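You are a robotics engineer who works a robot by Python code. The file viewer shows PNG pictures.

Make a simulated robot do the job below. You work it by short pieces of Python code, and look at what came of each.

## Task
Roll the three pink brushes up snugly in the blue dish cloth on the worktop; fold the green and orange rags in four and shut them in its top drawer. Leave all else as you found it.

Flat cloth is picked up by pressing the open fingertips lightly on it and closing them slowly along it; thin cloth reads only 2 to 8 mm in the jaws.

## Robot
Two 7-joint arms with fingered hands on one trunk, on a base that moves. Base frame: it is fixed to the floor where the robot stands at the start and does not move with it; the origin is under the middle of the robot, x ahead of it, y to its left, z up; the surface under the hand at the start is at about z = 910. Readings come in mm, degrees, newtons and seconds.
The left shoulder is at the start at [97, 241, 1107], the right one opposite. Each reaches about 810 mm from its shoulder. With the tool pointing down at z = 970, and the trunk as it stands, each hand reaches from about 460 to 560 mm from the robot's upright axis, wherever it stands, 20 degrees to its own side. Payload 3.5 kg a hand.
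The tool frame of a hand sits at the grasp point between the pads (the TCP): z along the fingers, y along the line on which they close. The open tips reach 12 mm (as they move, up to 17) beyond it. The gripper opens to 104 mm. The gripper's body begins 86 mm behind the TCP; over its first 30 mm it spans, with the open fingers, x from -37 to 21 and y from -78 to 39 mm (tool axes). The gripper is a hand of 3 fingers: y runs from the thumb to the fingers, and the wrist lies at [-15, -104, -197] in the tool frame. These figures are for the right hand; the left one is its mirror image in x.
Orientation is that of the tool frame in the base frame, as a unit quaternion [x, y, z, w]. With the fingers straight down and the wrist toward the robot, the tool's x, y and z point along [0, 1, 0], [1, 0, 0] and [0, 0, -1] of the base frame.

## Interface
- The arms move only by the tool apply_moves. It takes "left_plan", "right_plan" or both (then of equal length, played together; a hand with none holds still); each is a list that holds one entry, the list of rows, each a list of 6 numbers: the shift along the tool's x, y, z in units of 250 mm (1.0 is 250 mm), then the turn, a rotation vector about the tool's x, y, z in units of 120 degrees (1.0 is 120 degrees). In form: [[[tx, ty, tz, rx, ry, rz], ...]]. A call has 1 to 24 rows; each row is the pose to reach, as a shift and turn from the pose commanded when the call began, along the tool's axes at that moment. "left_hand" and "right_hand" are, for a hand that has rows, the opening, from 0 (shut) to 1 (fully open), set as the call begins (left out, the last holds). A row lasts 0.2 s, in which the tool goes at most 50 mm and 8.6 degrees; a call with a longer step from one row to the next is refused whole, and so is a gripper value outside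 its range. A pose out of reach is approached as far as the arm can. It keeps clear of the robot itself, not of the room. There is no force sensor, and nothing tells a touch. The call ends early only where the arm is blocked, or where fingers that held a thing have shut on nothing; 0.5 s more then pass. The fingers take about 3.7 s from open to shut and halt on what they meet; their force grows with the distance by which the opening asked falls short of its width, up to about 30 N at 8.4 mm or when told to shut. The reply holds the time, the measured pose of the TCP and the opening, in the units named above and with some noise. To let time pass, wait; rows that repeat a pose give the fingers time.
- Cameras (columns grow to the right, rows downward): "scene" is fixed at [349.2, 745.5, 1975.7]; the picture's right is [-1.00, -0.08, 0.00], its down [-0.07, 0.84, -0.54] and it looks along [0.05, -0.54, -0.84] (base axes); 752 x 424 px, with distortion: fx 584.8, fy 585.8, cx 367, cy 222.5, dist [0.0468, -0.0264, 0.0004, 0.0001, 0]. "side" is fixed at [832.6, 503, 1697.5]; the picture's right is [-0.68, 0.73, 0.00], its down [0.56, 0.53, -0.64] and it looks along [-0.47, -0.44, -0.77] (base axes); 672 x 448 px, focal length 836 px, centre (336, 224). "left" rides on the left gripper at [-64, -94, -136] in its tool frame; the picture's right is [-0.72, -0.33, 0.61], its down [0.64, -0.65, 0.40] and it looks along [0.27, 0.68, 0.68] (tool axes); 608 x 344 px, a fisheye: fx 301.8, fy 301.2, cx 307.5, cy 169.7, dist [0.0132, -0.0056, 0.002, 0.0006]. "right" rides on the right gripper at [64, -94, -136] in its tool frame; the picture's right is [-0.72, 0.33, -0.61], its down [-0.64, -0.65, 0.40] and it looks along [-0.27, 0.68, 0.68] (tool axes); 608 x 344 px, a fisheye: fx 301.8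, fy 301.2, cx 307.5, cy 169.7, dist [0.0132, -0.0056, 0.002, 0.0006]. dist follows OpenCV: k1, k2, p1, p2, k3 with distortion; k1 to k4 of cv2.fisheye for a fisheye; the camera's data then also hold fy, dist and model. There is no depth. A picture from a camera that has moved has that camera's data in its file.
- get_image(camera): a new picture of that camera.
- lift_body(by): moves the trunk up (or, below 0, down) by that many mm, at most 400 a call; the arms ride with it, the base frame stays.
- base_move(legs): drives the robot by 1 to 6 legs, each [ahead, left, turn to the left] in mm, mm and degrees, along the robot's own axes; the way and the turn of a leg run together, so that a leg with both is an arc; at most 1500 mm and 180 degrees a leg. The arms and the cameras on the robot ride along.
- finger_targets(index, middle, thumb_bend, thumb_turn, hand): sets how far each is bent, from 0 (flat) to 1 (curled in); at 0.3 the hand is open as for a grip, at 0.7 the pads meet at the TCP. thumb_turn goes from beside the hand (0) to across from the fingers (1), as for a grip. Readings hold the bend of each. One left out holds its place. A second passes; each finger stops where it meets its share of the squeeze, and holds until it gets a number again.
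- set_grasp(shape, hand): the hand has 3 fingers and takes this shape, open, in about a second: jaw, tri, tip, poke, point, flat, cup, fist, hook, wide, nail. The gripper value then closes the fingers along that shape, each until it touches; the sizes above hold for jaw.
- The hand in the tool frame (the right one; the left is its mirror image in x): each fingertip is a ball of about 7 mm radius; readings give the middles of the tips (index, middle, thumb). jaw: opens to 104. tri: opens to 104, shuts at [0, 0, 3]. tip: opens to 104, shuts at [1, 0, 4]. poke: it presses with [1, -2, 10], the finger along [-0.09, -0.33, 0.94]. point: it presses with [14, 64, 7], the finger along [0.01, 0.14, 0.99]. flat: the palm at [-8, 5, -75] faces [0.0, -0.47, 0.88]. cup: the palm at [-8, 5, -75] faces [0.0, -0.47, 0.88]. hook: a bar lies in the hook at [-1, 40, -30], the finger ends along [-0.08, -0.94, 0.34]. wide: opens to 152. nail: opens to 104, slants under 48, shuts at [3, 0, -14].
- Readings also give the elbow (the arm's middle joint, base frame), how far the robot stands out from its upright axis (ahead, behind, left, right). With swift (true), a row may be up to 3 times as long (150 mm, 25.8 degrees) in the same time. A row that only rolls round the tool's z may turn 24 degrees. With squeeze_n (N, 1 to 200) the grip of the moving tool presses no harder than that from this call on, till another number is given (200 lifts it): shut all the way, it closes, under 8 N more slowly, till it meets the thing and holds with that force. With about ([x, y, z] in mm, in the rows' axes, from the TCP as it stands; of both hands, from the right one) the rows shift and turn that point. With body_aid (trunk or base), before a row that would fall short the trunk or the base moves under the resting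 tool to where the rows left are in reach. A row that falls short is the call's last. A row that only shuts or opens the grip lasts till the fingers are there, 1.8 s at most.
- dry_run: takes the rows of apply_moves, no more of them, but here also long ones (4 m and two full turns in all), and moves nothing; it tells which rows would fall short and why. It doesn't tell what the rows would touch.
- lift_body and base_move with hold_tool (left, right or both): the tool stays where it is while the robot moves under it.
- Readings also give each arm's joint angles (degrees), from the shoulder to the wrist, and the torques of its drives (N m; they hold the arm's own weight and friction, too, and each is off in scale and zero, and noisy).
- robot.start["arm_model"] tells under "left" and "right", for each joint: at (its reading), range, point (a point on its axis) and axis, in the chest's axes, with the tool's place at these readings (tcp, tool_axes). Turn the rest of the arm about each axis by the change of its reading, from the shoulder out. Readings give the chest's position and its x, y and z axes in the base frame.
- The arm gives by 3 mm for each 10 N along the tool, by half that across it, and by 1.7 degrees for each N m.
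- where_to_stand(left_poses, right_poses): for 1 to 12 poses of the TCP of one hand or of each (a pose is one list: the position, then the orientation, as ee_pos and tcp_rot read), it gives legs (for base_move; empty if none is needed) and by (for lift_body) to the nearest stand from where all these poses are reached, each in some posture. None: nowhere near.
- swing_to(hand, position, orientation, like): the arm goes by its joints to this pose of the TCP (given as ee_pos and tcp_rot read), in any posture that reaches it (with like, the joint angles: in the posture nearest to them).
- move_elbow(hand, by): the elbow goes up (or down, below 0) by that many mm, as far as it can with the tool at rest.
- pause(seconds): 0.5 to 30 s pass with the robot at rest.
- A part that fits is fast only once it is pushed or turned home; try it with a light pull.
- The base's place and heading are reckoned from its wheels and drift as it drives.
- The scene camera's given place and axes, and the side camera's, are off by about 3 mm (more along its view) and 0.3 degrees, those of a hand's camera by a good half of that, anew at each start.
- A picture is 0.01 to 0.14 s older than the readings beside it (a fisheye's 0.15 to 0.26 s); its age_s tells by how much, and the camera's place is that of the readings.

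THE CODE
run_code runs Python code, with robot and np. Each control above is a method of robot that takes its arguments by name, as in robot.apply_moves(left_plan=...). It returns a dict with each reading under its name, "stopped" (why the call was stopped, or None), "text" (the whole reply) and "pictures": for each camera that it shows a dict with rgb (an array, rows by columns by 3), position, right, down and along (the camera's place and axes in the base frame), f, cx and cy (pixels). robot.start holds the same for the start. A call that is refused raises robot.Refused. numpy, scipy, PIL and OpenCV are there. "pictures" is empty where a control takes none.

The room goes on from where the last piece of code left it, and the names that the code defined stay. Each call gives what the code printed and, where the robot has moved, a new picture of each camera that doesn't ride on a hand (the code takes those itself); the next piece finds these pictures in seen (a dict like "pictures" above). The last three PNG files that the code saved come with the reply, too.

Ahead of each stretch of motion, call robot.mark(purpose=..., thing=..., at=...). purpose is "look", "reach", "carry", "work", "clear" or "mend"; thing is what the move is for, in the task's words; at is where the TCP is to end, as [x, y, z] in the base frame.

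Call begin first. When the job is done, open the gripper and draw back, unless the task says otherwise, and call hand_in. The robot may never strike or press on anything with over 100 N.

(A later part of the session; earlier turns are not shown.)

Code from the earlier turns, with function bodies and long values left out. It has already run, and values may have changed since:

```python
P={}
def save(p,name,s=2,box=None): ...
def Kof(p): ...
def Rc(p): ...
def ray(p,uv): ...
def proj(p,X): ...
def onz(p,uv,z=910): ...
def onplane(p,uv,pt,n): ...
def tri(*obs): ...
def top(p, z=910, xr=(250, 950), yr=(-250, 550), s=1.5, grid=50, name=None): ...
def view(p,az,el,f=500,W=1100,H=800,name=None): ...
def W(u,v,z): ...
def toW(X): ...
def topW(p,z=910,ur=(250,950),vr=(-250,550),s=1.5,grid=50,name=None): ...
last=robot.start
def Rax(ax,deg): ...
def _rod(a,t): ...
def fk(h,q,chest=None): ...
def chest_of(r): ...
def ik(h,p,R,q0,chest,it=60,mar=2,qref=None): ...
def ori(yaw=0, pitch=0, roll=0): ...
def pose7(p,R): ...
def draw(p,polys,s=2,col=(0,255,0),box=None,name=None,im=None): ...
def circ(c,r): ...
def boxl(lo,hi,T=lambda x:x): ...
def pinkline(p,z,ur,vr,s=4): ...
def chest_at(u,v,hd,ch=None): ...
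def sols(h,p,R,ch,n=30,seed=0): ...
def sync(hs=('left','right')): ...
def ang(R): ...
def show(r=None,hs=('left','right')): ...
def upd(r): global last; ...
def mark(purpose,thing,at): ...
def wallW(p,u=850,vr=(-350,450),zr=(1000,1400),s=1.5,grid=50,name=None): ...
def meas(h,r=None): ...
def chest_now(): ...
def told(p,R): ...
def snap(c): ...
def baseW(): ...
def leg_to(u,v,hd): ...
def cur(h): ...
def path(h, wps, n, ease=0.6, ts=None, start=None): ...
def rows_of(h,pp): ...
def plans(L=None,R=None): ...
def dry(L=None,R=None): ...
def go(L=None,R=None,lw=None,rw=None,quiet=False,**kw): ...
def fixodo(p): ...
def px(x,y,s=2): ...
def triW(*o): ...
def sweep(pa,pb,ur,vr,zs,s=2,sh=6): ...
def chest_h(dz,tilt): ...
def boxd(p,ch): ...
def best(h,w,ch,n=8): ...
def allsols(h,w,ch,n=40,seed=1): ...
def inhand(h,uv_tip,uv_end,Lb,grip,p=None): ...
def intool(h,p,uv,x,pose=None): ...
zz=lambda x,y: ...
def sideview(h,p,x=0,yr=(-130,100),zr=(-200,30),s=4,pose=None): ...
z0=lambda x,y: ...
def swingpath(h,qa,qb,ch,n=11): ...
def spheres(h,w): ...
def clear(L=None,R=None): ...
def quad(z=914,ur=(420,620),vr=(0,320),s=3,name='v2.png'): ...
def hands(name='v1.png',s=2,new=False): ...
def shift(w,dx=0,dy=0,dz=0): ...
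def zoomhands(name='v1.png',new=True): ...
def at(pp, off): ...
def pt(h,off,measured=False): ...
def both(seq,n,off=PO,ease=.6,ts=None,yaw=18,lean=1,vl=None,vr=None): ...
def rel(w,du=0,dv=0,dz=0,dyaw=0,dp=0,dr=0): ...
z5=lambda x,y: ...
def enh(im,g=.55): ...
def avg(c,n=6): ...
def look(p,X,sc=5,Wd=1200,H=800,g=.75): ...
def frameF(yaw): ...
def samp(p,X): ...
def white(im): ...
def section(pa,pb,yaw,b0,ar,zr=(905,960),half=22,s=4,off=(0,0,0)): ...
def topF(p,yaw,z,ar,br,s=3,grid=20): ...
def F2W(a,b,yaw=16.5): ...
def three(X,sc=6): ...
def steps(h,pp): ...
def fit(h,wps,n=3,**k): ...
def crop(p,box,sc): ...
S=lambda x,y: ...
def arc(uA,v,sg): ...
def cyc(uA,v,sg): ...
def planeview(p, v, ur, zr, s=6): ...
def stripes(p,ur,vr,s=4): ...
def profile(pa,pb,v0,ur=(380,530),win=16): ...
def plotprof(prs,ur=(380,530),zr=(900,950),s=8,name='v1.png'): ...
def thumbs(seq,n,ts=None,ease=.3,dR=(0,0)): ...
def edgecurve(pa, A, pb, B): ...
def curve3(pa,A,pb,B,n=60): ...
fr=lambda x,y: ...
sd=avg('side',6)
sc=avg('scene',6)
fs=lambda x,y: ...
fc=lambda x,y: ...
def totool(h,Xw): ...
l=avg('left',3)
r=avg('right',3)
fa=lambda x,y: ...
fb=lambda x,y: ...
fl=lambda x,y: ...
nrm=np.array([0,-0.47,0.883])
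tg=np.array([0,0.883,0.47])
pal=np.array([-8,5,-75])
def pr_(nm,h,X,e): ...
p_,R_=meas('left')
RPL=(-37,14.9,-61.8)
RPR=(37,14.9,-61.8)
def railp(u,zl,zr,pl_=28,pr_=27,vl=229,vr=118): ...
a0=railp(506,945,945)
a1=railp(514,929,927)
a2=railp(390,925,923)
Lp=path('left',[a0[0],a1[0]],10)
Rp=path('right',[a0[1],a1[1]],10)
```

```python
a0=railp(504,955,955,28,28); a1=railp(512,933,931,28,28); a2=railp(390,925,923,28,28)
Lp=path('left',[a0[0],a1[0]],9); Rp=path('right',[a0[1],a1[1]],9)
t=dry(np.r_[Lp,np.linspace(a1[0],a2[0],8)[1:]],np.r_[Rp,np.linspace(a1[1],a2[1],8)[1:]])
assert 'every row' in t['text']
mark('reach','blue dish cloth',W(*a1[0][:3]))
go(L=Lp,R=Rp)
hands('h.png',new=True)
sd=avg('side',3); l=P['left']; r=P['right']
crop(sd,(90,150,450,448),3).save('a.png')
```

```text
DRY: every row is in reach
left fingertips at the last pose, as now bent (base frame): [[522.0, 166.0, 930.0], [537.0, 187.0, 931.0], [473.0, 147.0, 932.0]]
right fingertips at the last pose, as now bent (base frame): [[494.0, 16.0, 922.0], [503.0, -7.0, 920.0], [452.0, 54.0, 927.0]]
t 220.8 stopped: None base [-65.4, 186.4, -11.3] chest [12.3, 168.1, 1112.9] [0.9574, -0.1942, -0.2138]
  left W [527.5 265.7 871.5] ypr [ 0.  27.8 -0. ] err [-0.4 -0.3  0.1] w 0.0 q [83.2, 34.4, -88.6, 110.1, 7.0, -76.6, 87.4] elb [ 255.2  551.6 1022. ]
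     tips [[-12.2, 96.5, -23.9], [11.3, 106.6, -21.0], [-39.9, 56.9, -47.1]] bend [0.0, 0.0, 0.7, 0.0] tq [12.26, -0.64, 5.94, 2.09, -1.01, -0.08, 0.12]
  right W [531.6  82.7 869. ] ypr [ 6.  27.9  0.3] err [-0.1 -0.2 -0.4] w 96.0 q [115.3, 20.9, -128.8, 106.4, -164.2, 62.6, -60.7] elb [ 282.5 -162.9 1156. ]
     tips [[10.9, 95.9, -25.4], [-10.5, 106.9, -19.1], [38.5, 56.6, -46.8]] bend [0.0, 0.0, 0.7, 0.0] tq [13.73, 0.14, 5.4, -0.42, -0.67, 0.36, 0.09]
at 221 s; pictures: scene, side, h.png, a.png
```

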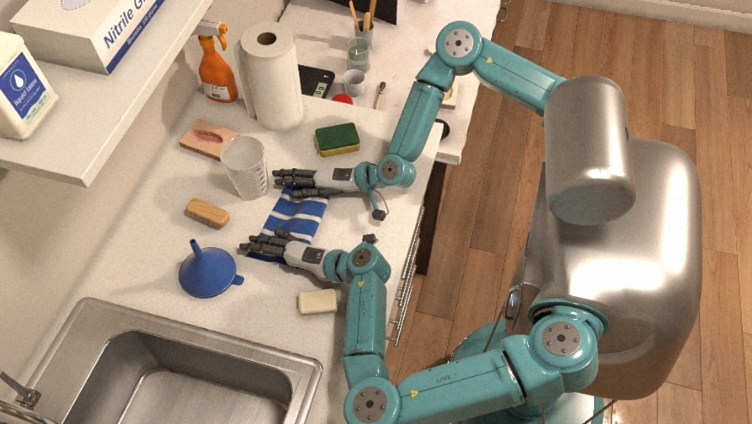

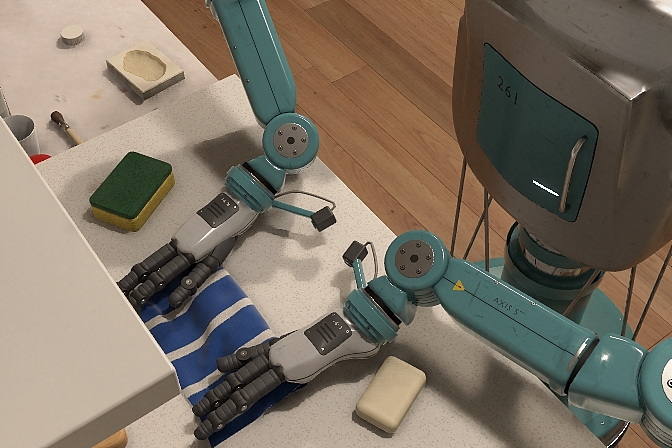

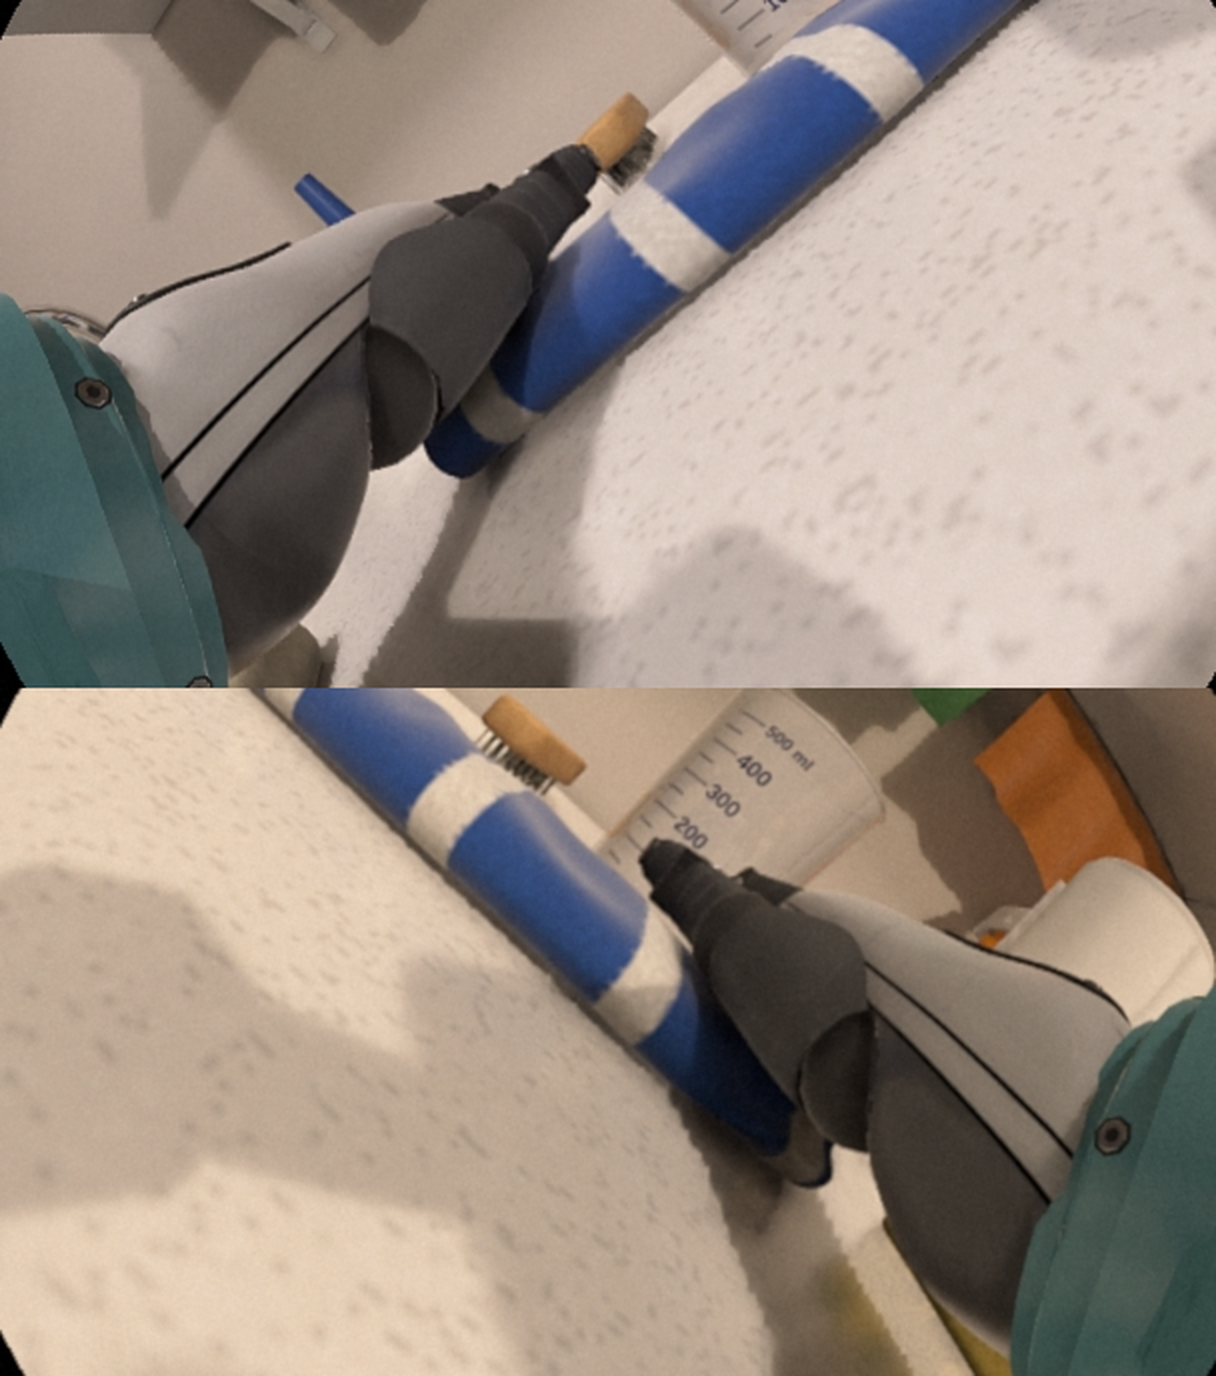

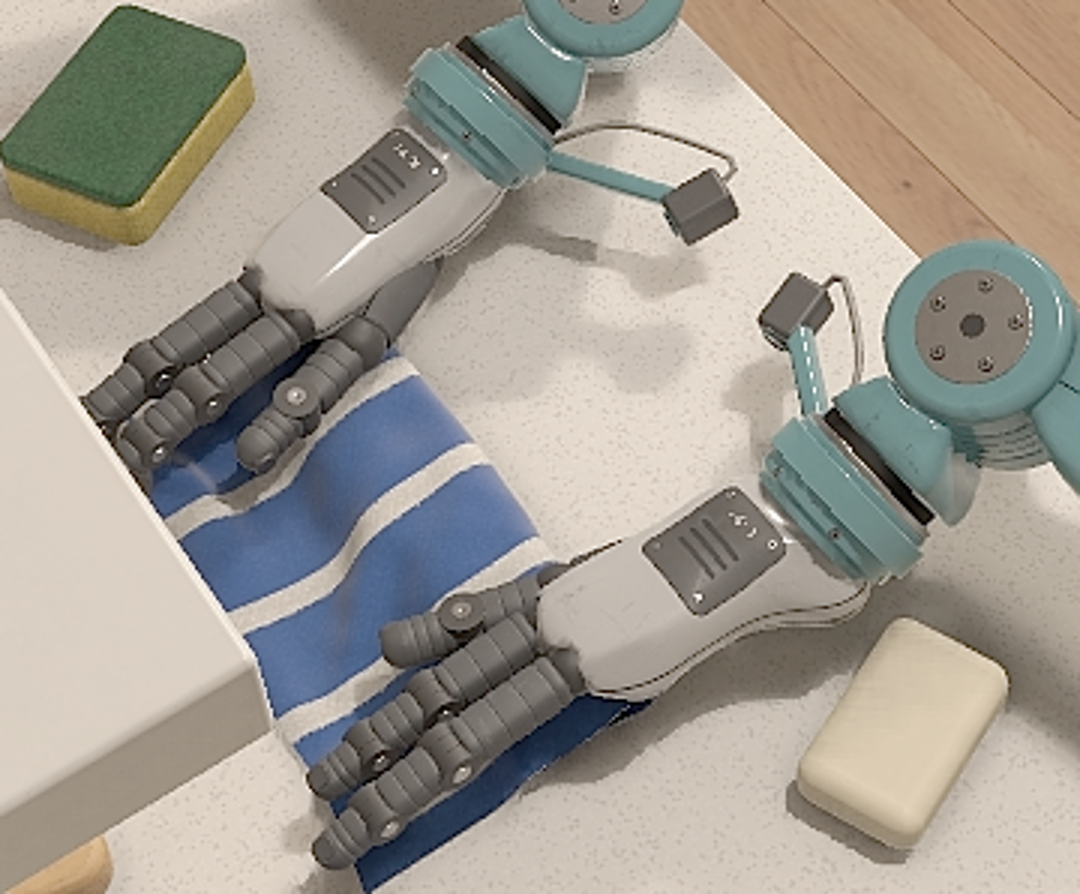

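```python
def railz(h):
    p_,R_=meas(h); return np.round(toW(p_+R_@np.array(RPL if h=='left' else RPR)),1)
print(railz('left'),railz('right'))
a1=railp(514,924.5,922.5,28,28)
Lp=path('left',[a1[0]],4); Rp=path('right',[a1[1]],4)
mark('work','blue dish cloth',W(*a1[0][:3]))
go(L=Lp,R=Rp)
print(railz('left'),railz('right'))
hands('h.png',new=True)
sd=avg('side',3); l=P['left']; r=P['right']
crop(sd,(90,220,360,448),4).save('a.png')
```

```text
[511.9 228.7 933.1] [512.  117.5 930.7]
t 222.0 stopped: None base [-65.4, 186.4, -11.3] chest [11.6, 168.4, 1112.2] [0.9574, -0.1942, -0.2136]
  left W [529.3 265.8 866.8] ypr [ 0.2 28.  -0.4] err [-0.6 -0.2  3.9] w 0.0 q [82.7, 34.3, -88.6, 109.3, 6.3, -75.7, 87.9] elb [ 255.4  550.6 1019. ]
     tips [[-12.2, 96.5, -23.9], [11.3, 106.6, -21.0], [-39.9, 56.9, -47.1]] bend [0.0, 0.0, 0.7, 0.0] tq [9.18, -0.87, 3.52, 1.61, 0.24, 0.13, -0.16]
  right W [532.9  83.3 866. ] ypr [ 5.9 28.1  0.7] err [-0.8  0.5  5.1] w 96.0 q [119.2, 17.1, -134.9, 105.8, -164.0, 60.6, -53.6] elb [ 284.5 -146.3 1173. ]
     tips [[10.9, 95.9, -25.4], [-10.5, 106.9, -19.1], [39.7, 56.9, -46.5]] bend [0.0, 0.0, 0.7, 0.0] tq [9.9, 0.39, 2.94, 0.55, 0.22, -0.14, -0.2]
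[513.5 229.1 928.6] [513.  117.7 927.9]
at 222 s; pictures: scene, side, h.png, a.png
```

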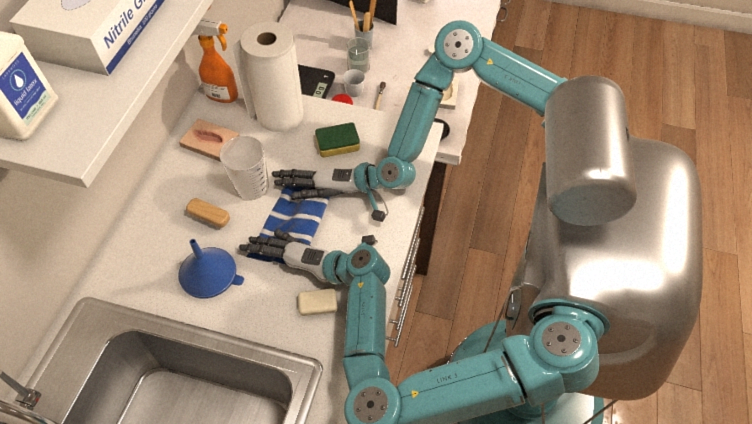

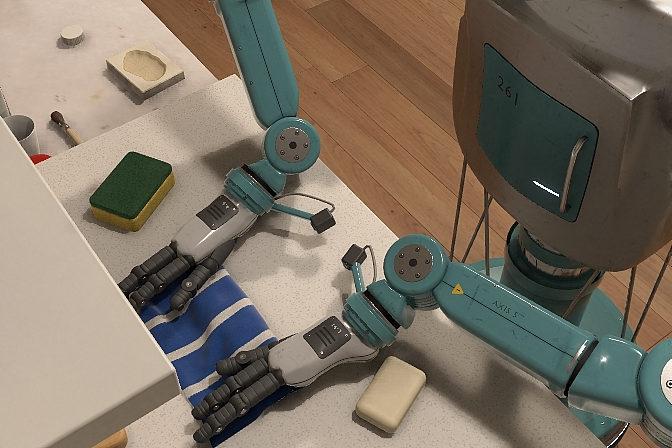

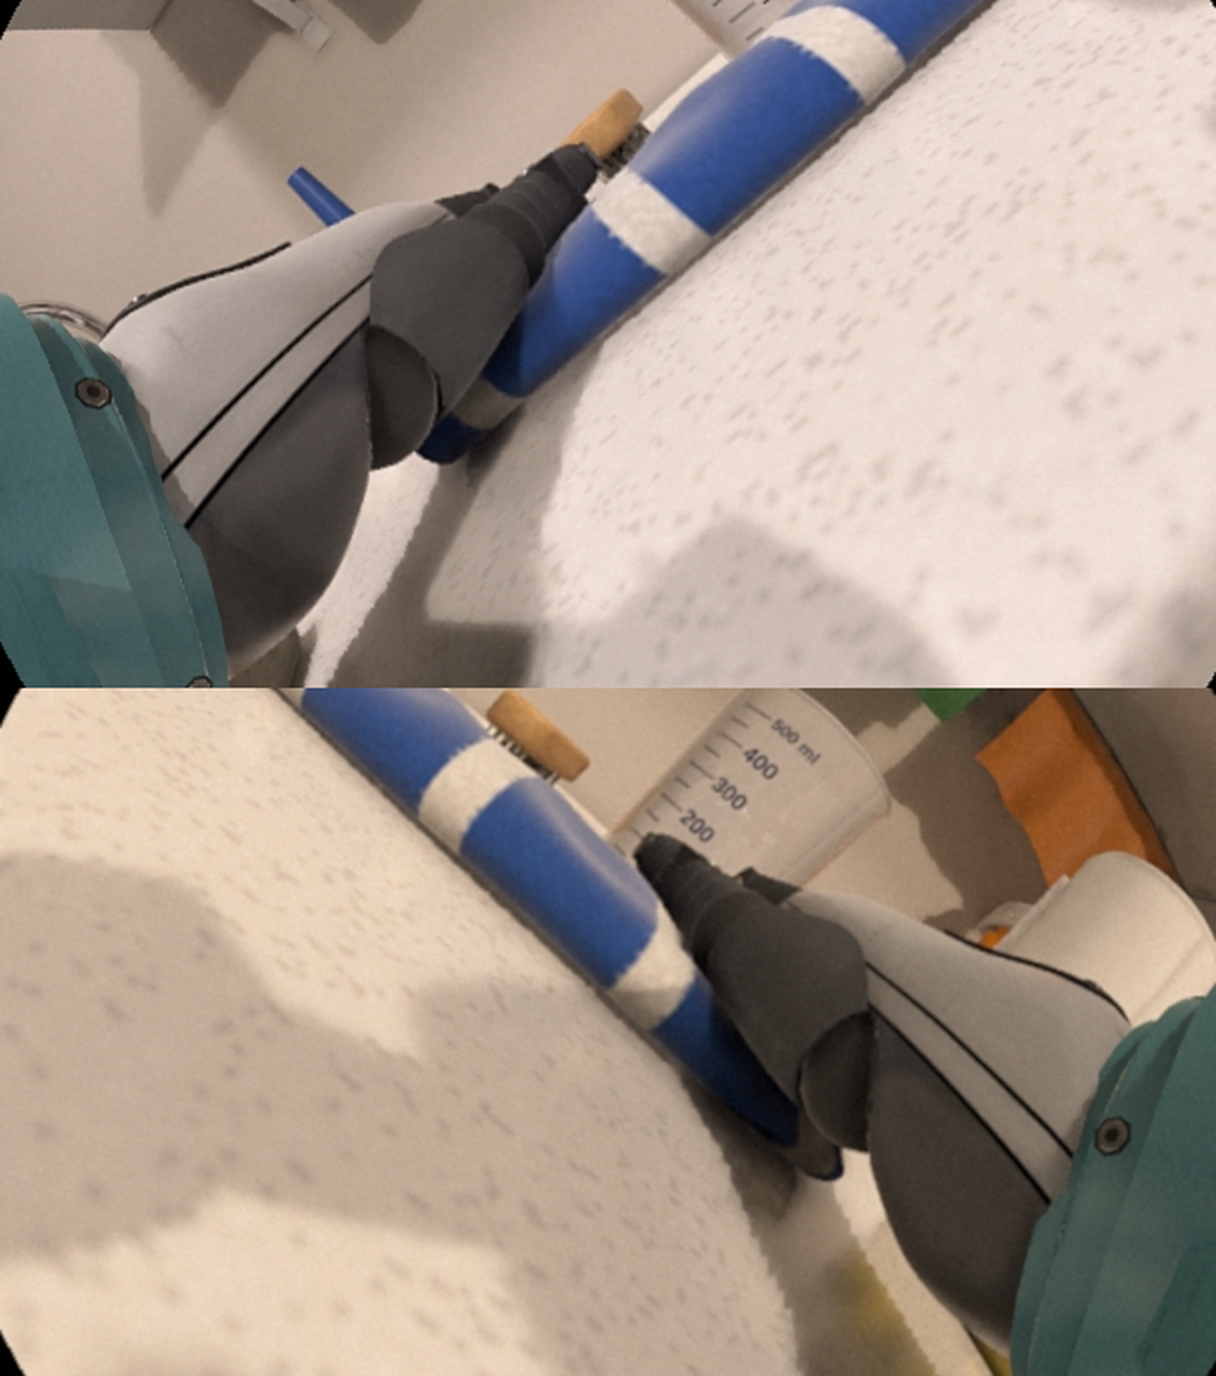

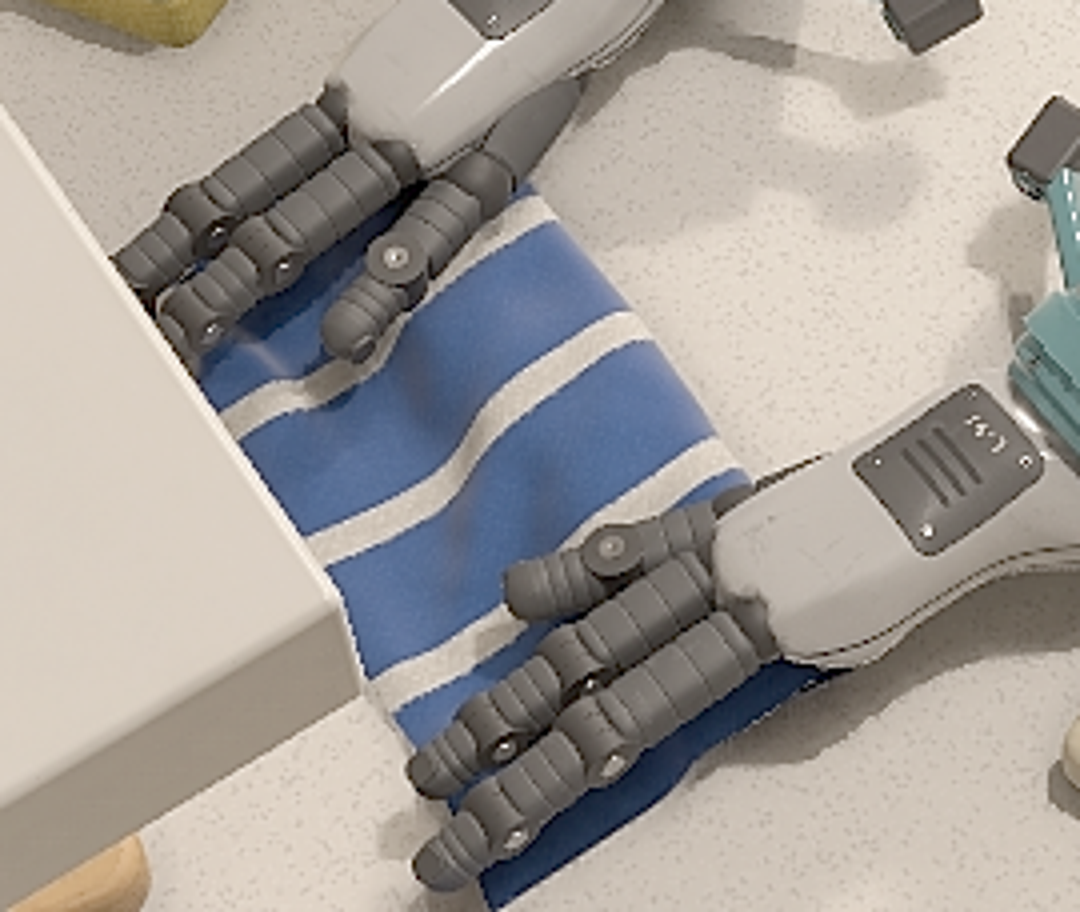

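```python
b1=railp(505,925.8,925,28,28); b2=railp(470,925.8,925,28,28)
Lp=path('left',[b1[0],b2[0]],10,ease=0.4); Rp=path('right',[b1[1],b2[1]],10,ease=0.4)
mark('work','blue dish cloth',W(*b2[0][:3]))
go(L=Lp,R=Rp)
print(railz('left'),railz('right'))
hands('h.png',new=True)
sd=avg('side',3); l=P['left']; r=P['right']; sc=avg('scene',3)
a=topW(sd,920,(420,620),(30,320),s=3); b=topW(sc,920,(420,620),(30,320),s=3)
print(type(a))
quad(920,(420,620),(30,320))
```

```text
t 224.4 stopped: None base [-65.4, 186.4, -11.3] chest [12.5, 168.1, 1112.1] [0.9572, -0.1941, -0.2145]
  left W [486.4 265.7 866.8] ypr [ 0.3 27.9 -0.3] err [ 0.5 -0.3  2.6] w 0.0 q [80.7, 36.5, -89.1, 119.1, 4.0, -83.3, 89.4] elb [ 246.2  561.1 1012. ]
     tips [[-12.2, 96.5, -23.9], [11.3, 106.6, -21.0], [-42.8, 56.8, -47.5]] bend [0.0, 0.0, 0.32, 0.01] tq [8.63, -0.55, 3.43, 1.74, 0.19, -0.27, -0.19]
  right W [490.3  83.  866.4] ypr [ 5.8 28.   0.4] err [0.6 0.2 3. ] w 96.0 q [123.0, 15.5, -138.4, 115.7, -163.9, 68.0, -47.5] elb [ 282.  -138.6 1191. ]
     tips [[10.9, 95.9, -25.4], [-10.5, 106.9, -19.1], [41.0, 55.9, -47.1]] bend [0.0, 0.0, 0.32, 0.0] tq [10.5, -0.26, 2.97, 0.95, 0.19, -0.03, -0.13]
[470.7 229.  928.6] [470.7 117.8 928.2]
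<class 'numpy.ndarray'>
at 225 s; pictures: scene, side, h.png, v2.png
```

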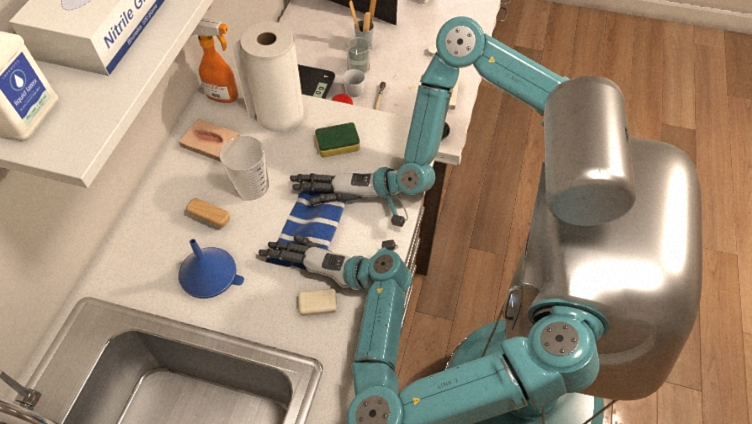

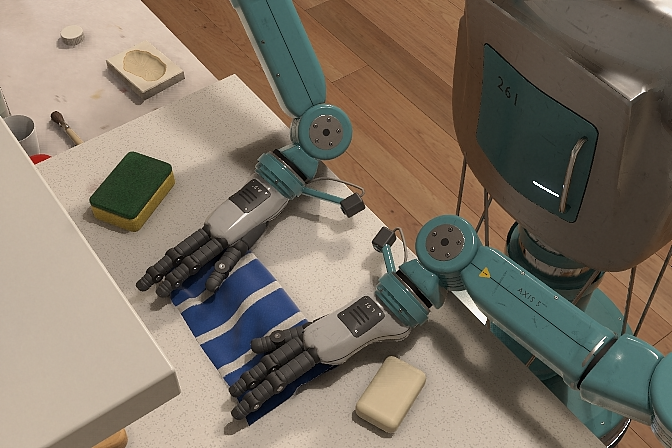

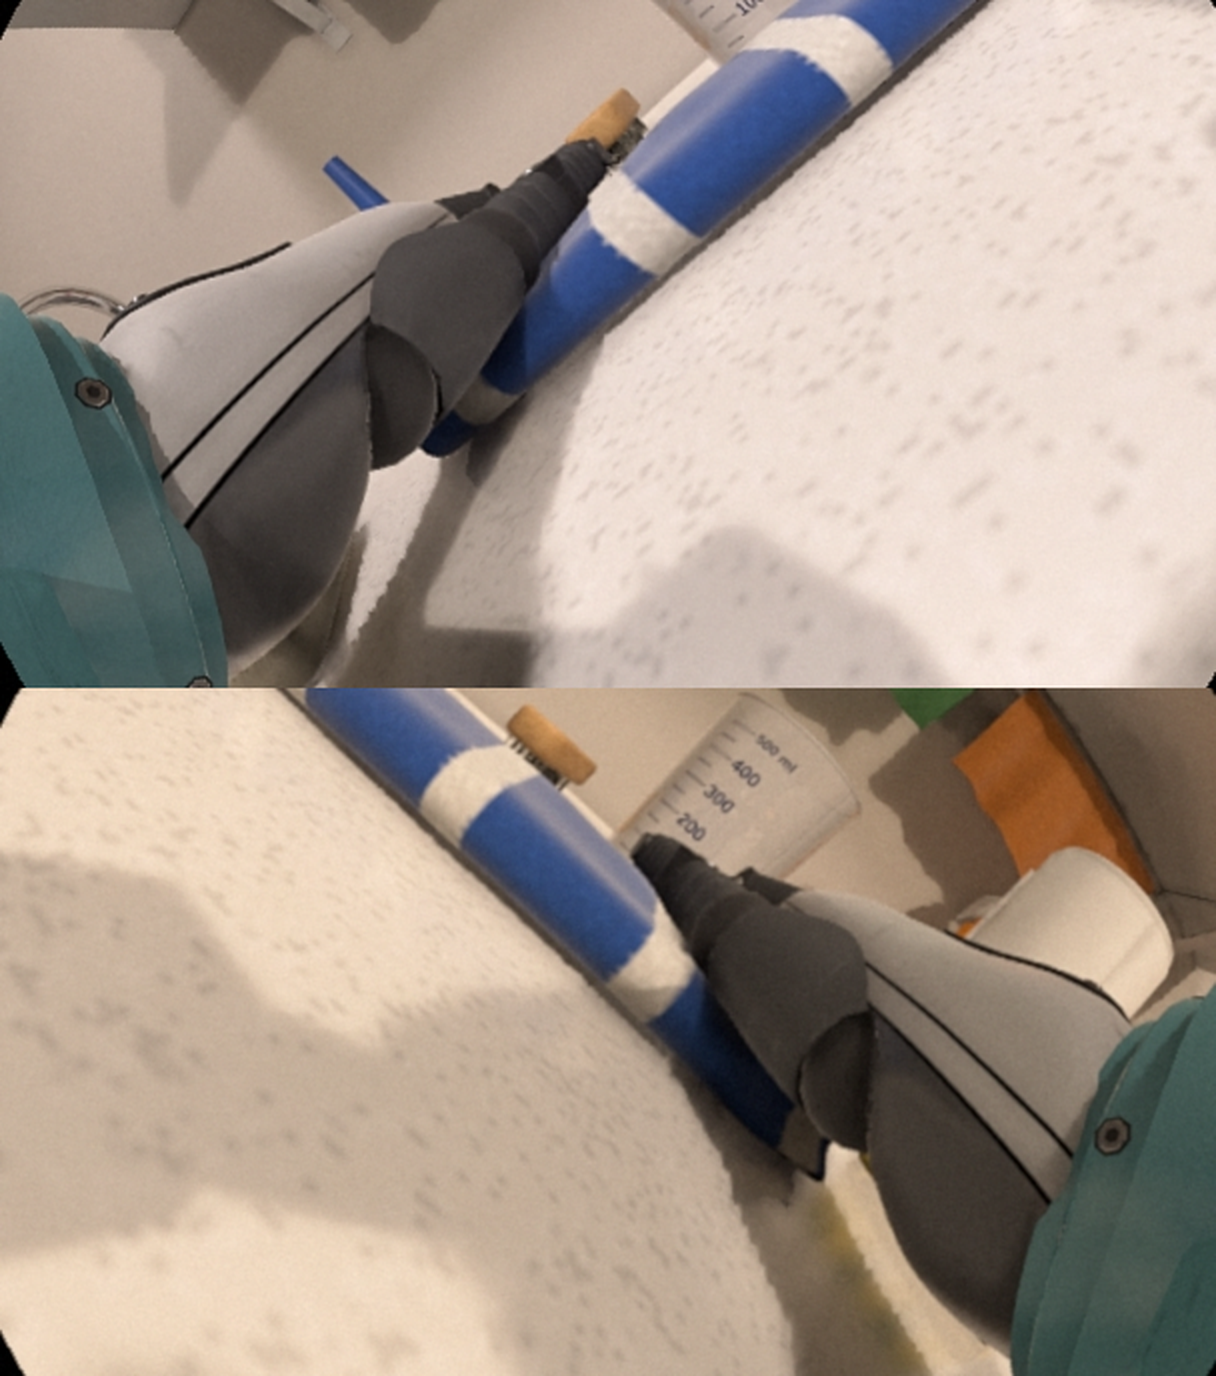

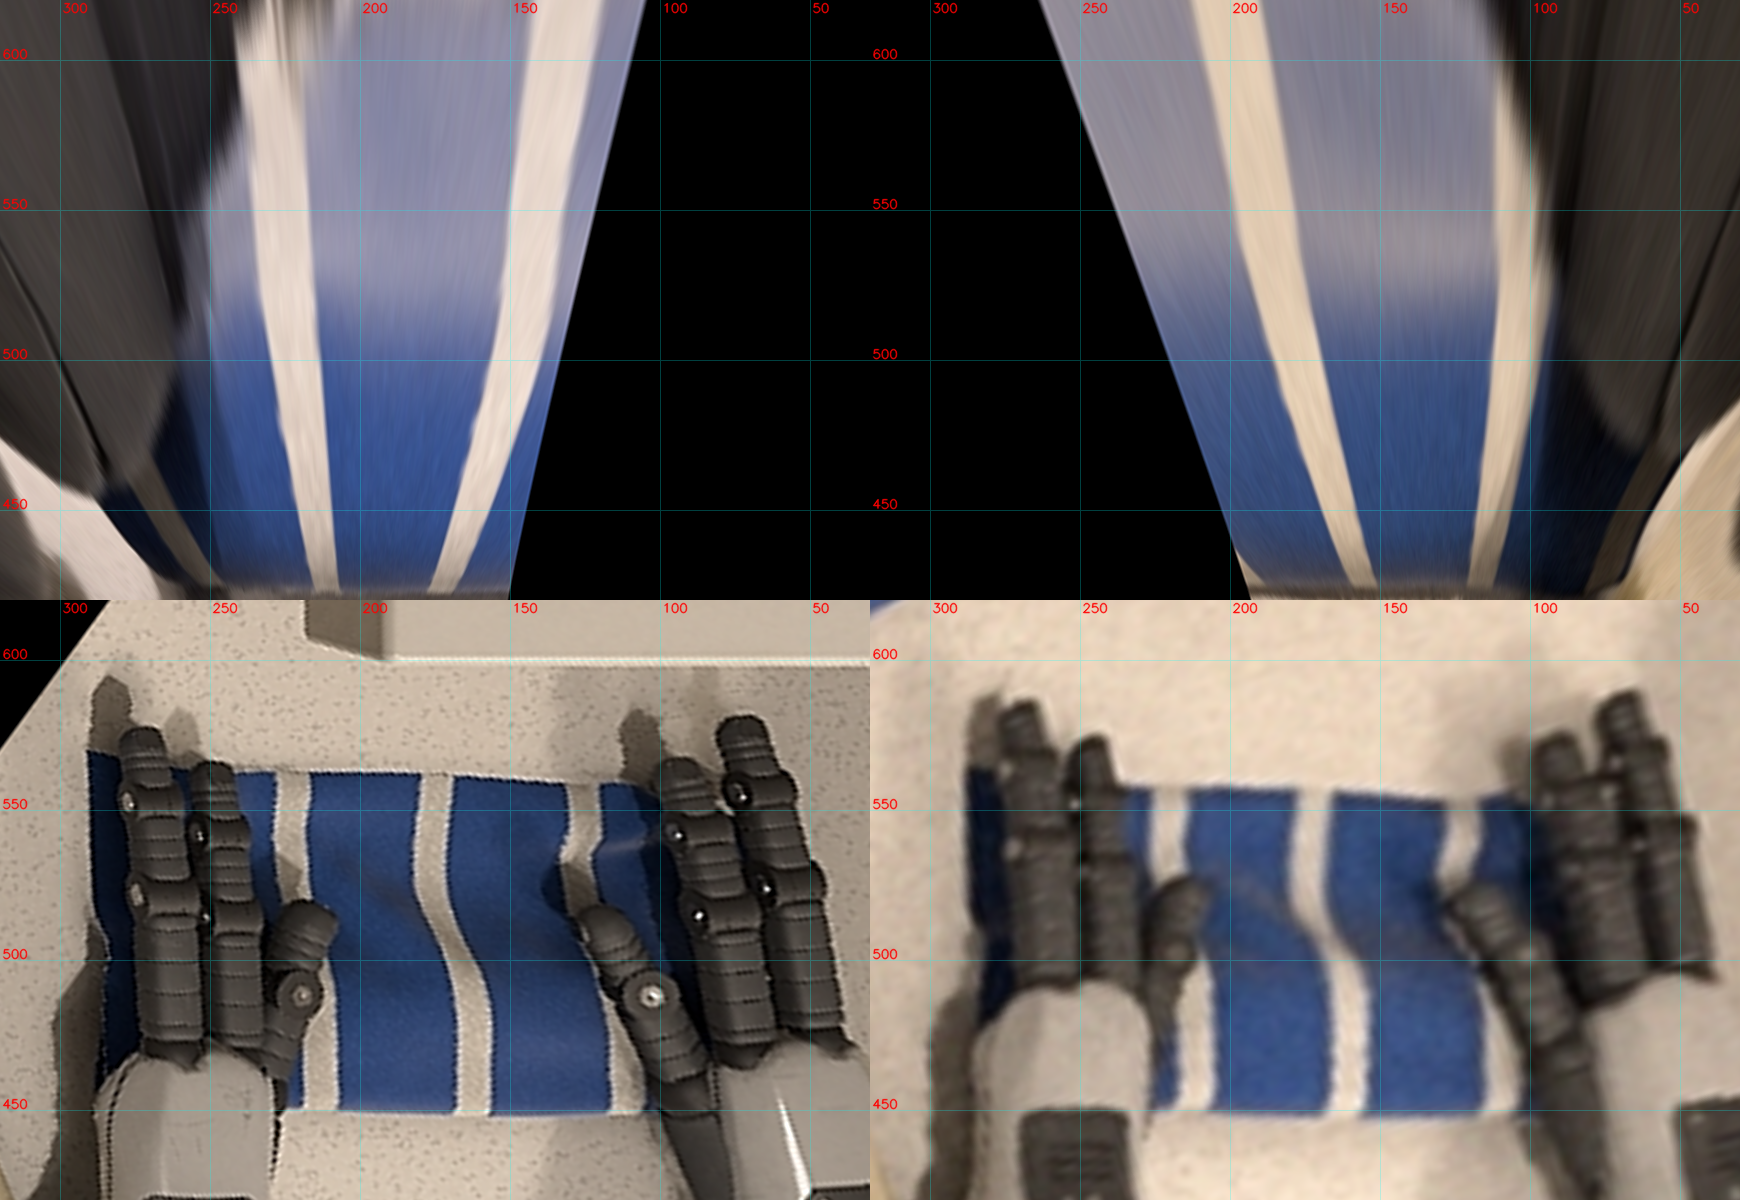

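```python
cl,cr=cur('left'),cur('right')
Lp=path('left',[rel(cl,0,0,22,0,-1),(490,274,945,0,15,0),(488,277,975,0,5,0)],9)
Rp=path('right',[rel(cr,0,0,22,0,-1),(487,75,945,3,15,0),(482,72,975,0,5,0)],9)
print(steps('left',Lp),steps('right',Rp))
mark('reach','blue dish cloth',W(*Lp[-1][:3]))
go(L=Lp,R=Rp)
upd(robot.set_grasp(shape='jaw',hand='left'))
upd(robot.set_grasp(shape='jaw',hand='right'))
show()
hands('h.png',new=True)
sd=avg('side',4); l=P['left']; r=P['right']; sc=avg('scene',4)
quad(920,(420,590),(30,320))
crop(sd,(240,320,380,440),8).save('a.png')
```

```text
(np.float64(20.008521610509938), np.float64(4.686293149264825)) (np.float64(20.213187924781742), np.float64(4.832125169288772))
t 226.9 stopped: None base [-65.4, 186.4, -11.3] chest [13.3, 167.9, 1111.1] [0.9569, -0.194, -0.2159]
  left W [487.9 277.1 975. ] ypr [-0.1  4.9 -0. ] err [-0.1  0.1  0. ] w 0.0 q [98.8, 34.5, -74.7, 108.6, 51.3, -89.9, 69.6] elb [ 270.1  553.4 1097. ]
     tips [[-12.2, 96.5, -23.9], [11.3, 106.6, -21.0], [-40.7, 56.3, -47.3]] bend [0.0, 0.0, 0.7, 0.0] tq [13.47, -1.11, 6.24, 0.84, -0.73, 0.26, 0.02]
  right W [481.6  72.5 975.8] ypr [0.2 4.8 0. ] err [-0.4  0.5  0.8] w 96.0 q [139.6, 21.2, -125.0, 106.3, -106.6, 56.0, -89.0] elb [ 237.8 -163.3 1269. ]
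     tips [[10.9, 95.9, -25.4], [-10.5, 106.9, -19.1], [40.0, 57.1, -46.8]] bend [0.0, 0.0, 0.7, 0.0] tq [13.29, 1.04, 5.09, -1.82, -0.58, -0.03, 0.15]
t 228.7 stopped: None base [-65.4, 186.4, -11.3] chest [13.3, 168.0, 1111.1] [0.9569, -0.1941, -0.2159]
  left W [488.1 277.2 975. ] ypr [-0.1  5.  -0.1] err [0.1 0.2 0. ] w 95.7 q [98.7, 34.6, -74.8, 108.7, 51.2, -89.8, 69.6] elb [ 270.1  553.4 1097. ]
     tips [[-5.1, 59.3, 3.4], [11.8, 59.8, 4.7], [-0.8, -59.2, 2.9]] bend [0.31, 0.3, 0.34, 0.97] tq [13.0, -1.59, 6.04, 0.4, -0.64, 0.21, 0.04]
  right W [481.6  72.4 975.5] ypr [0.2 4.8 0. ] err [-0.4  0.4  0.5] w 97.5 q [139.6, 21.2, -125.1, 106.3, -106.8, 56.0, -88.9] elb [ 237.8 -163.3 1269. ]
     tips [[6.0, 61.6, 1.6], [-10.6, 60.9, 3.3], [10.2, -50.9, 3.7]] bend [0.29, 0.29, 0.32, 0.86] tq [12.88, 0.69, 4.91, -1.98, -0.41, -0.07, 0.09]
at 230 s; pictures: scene, side, h.png, v2.png, a.png
```

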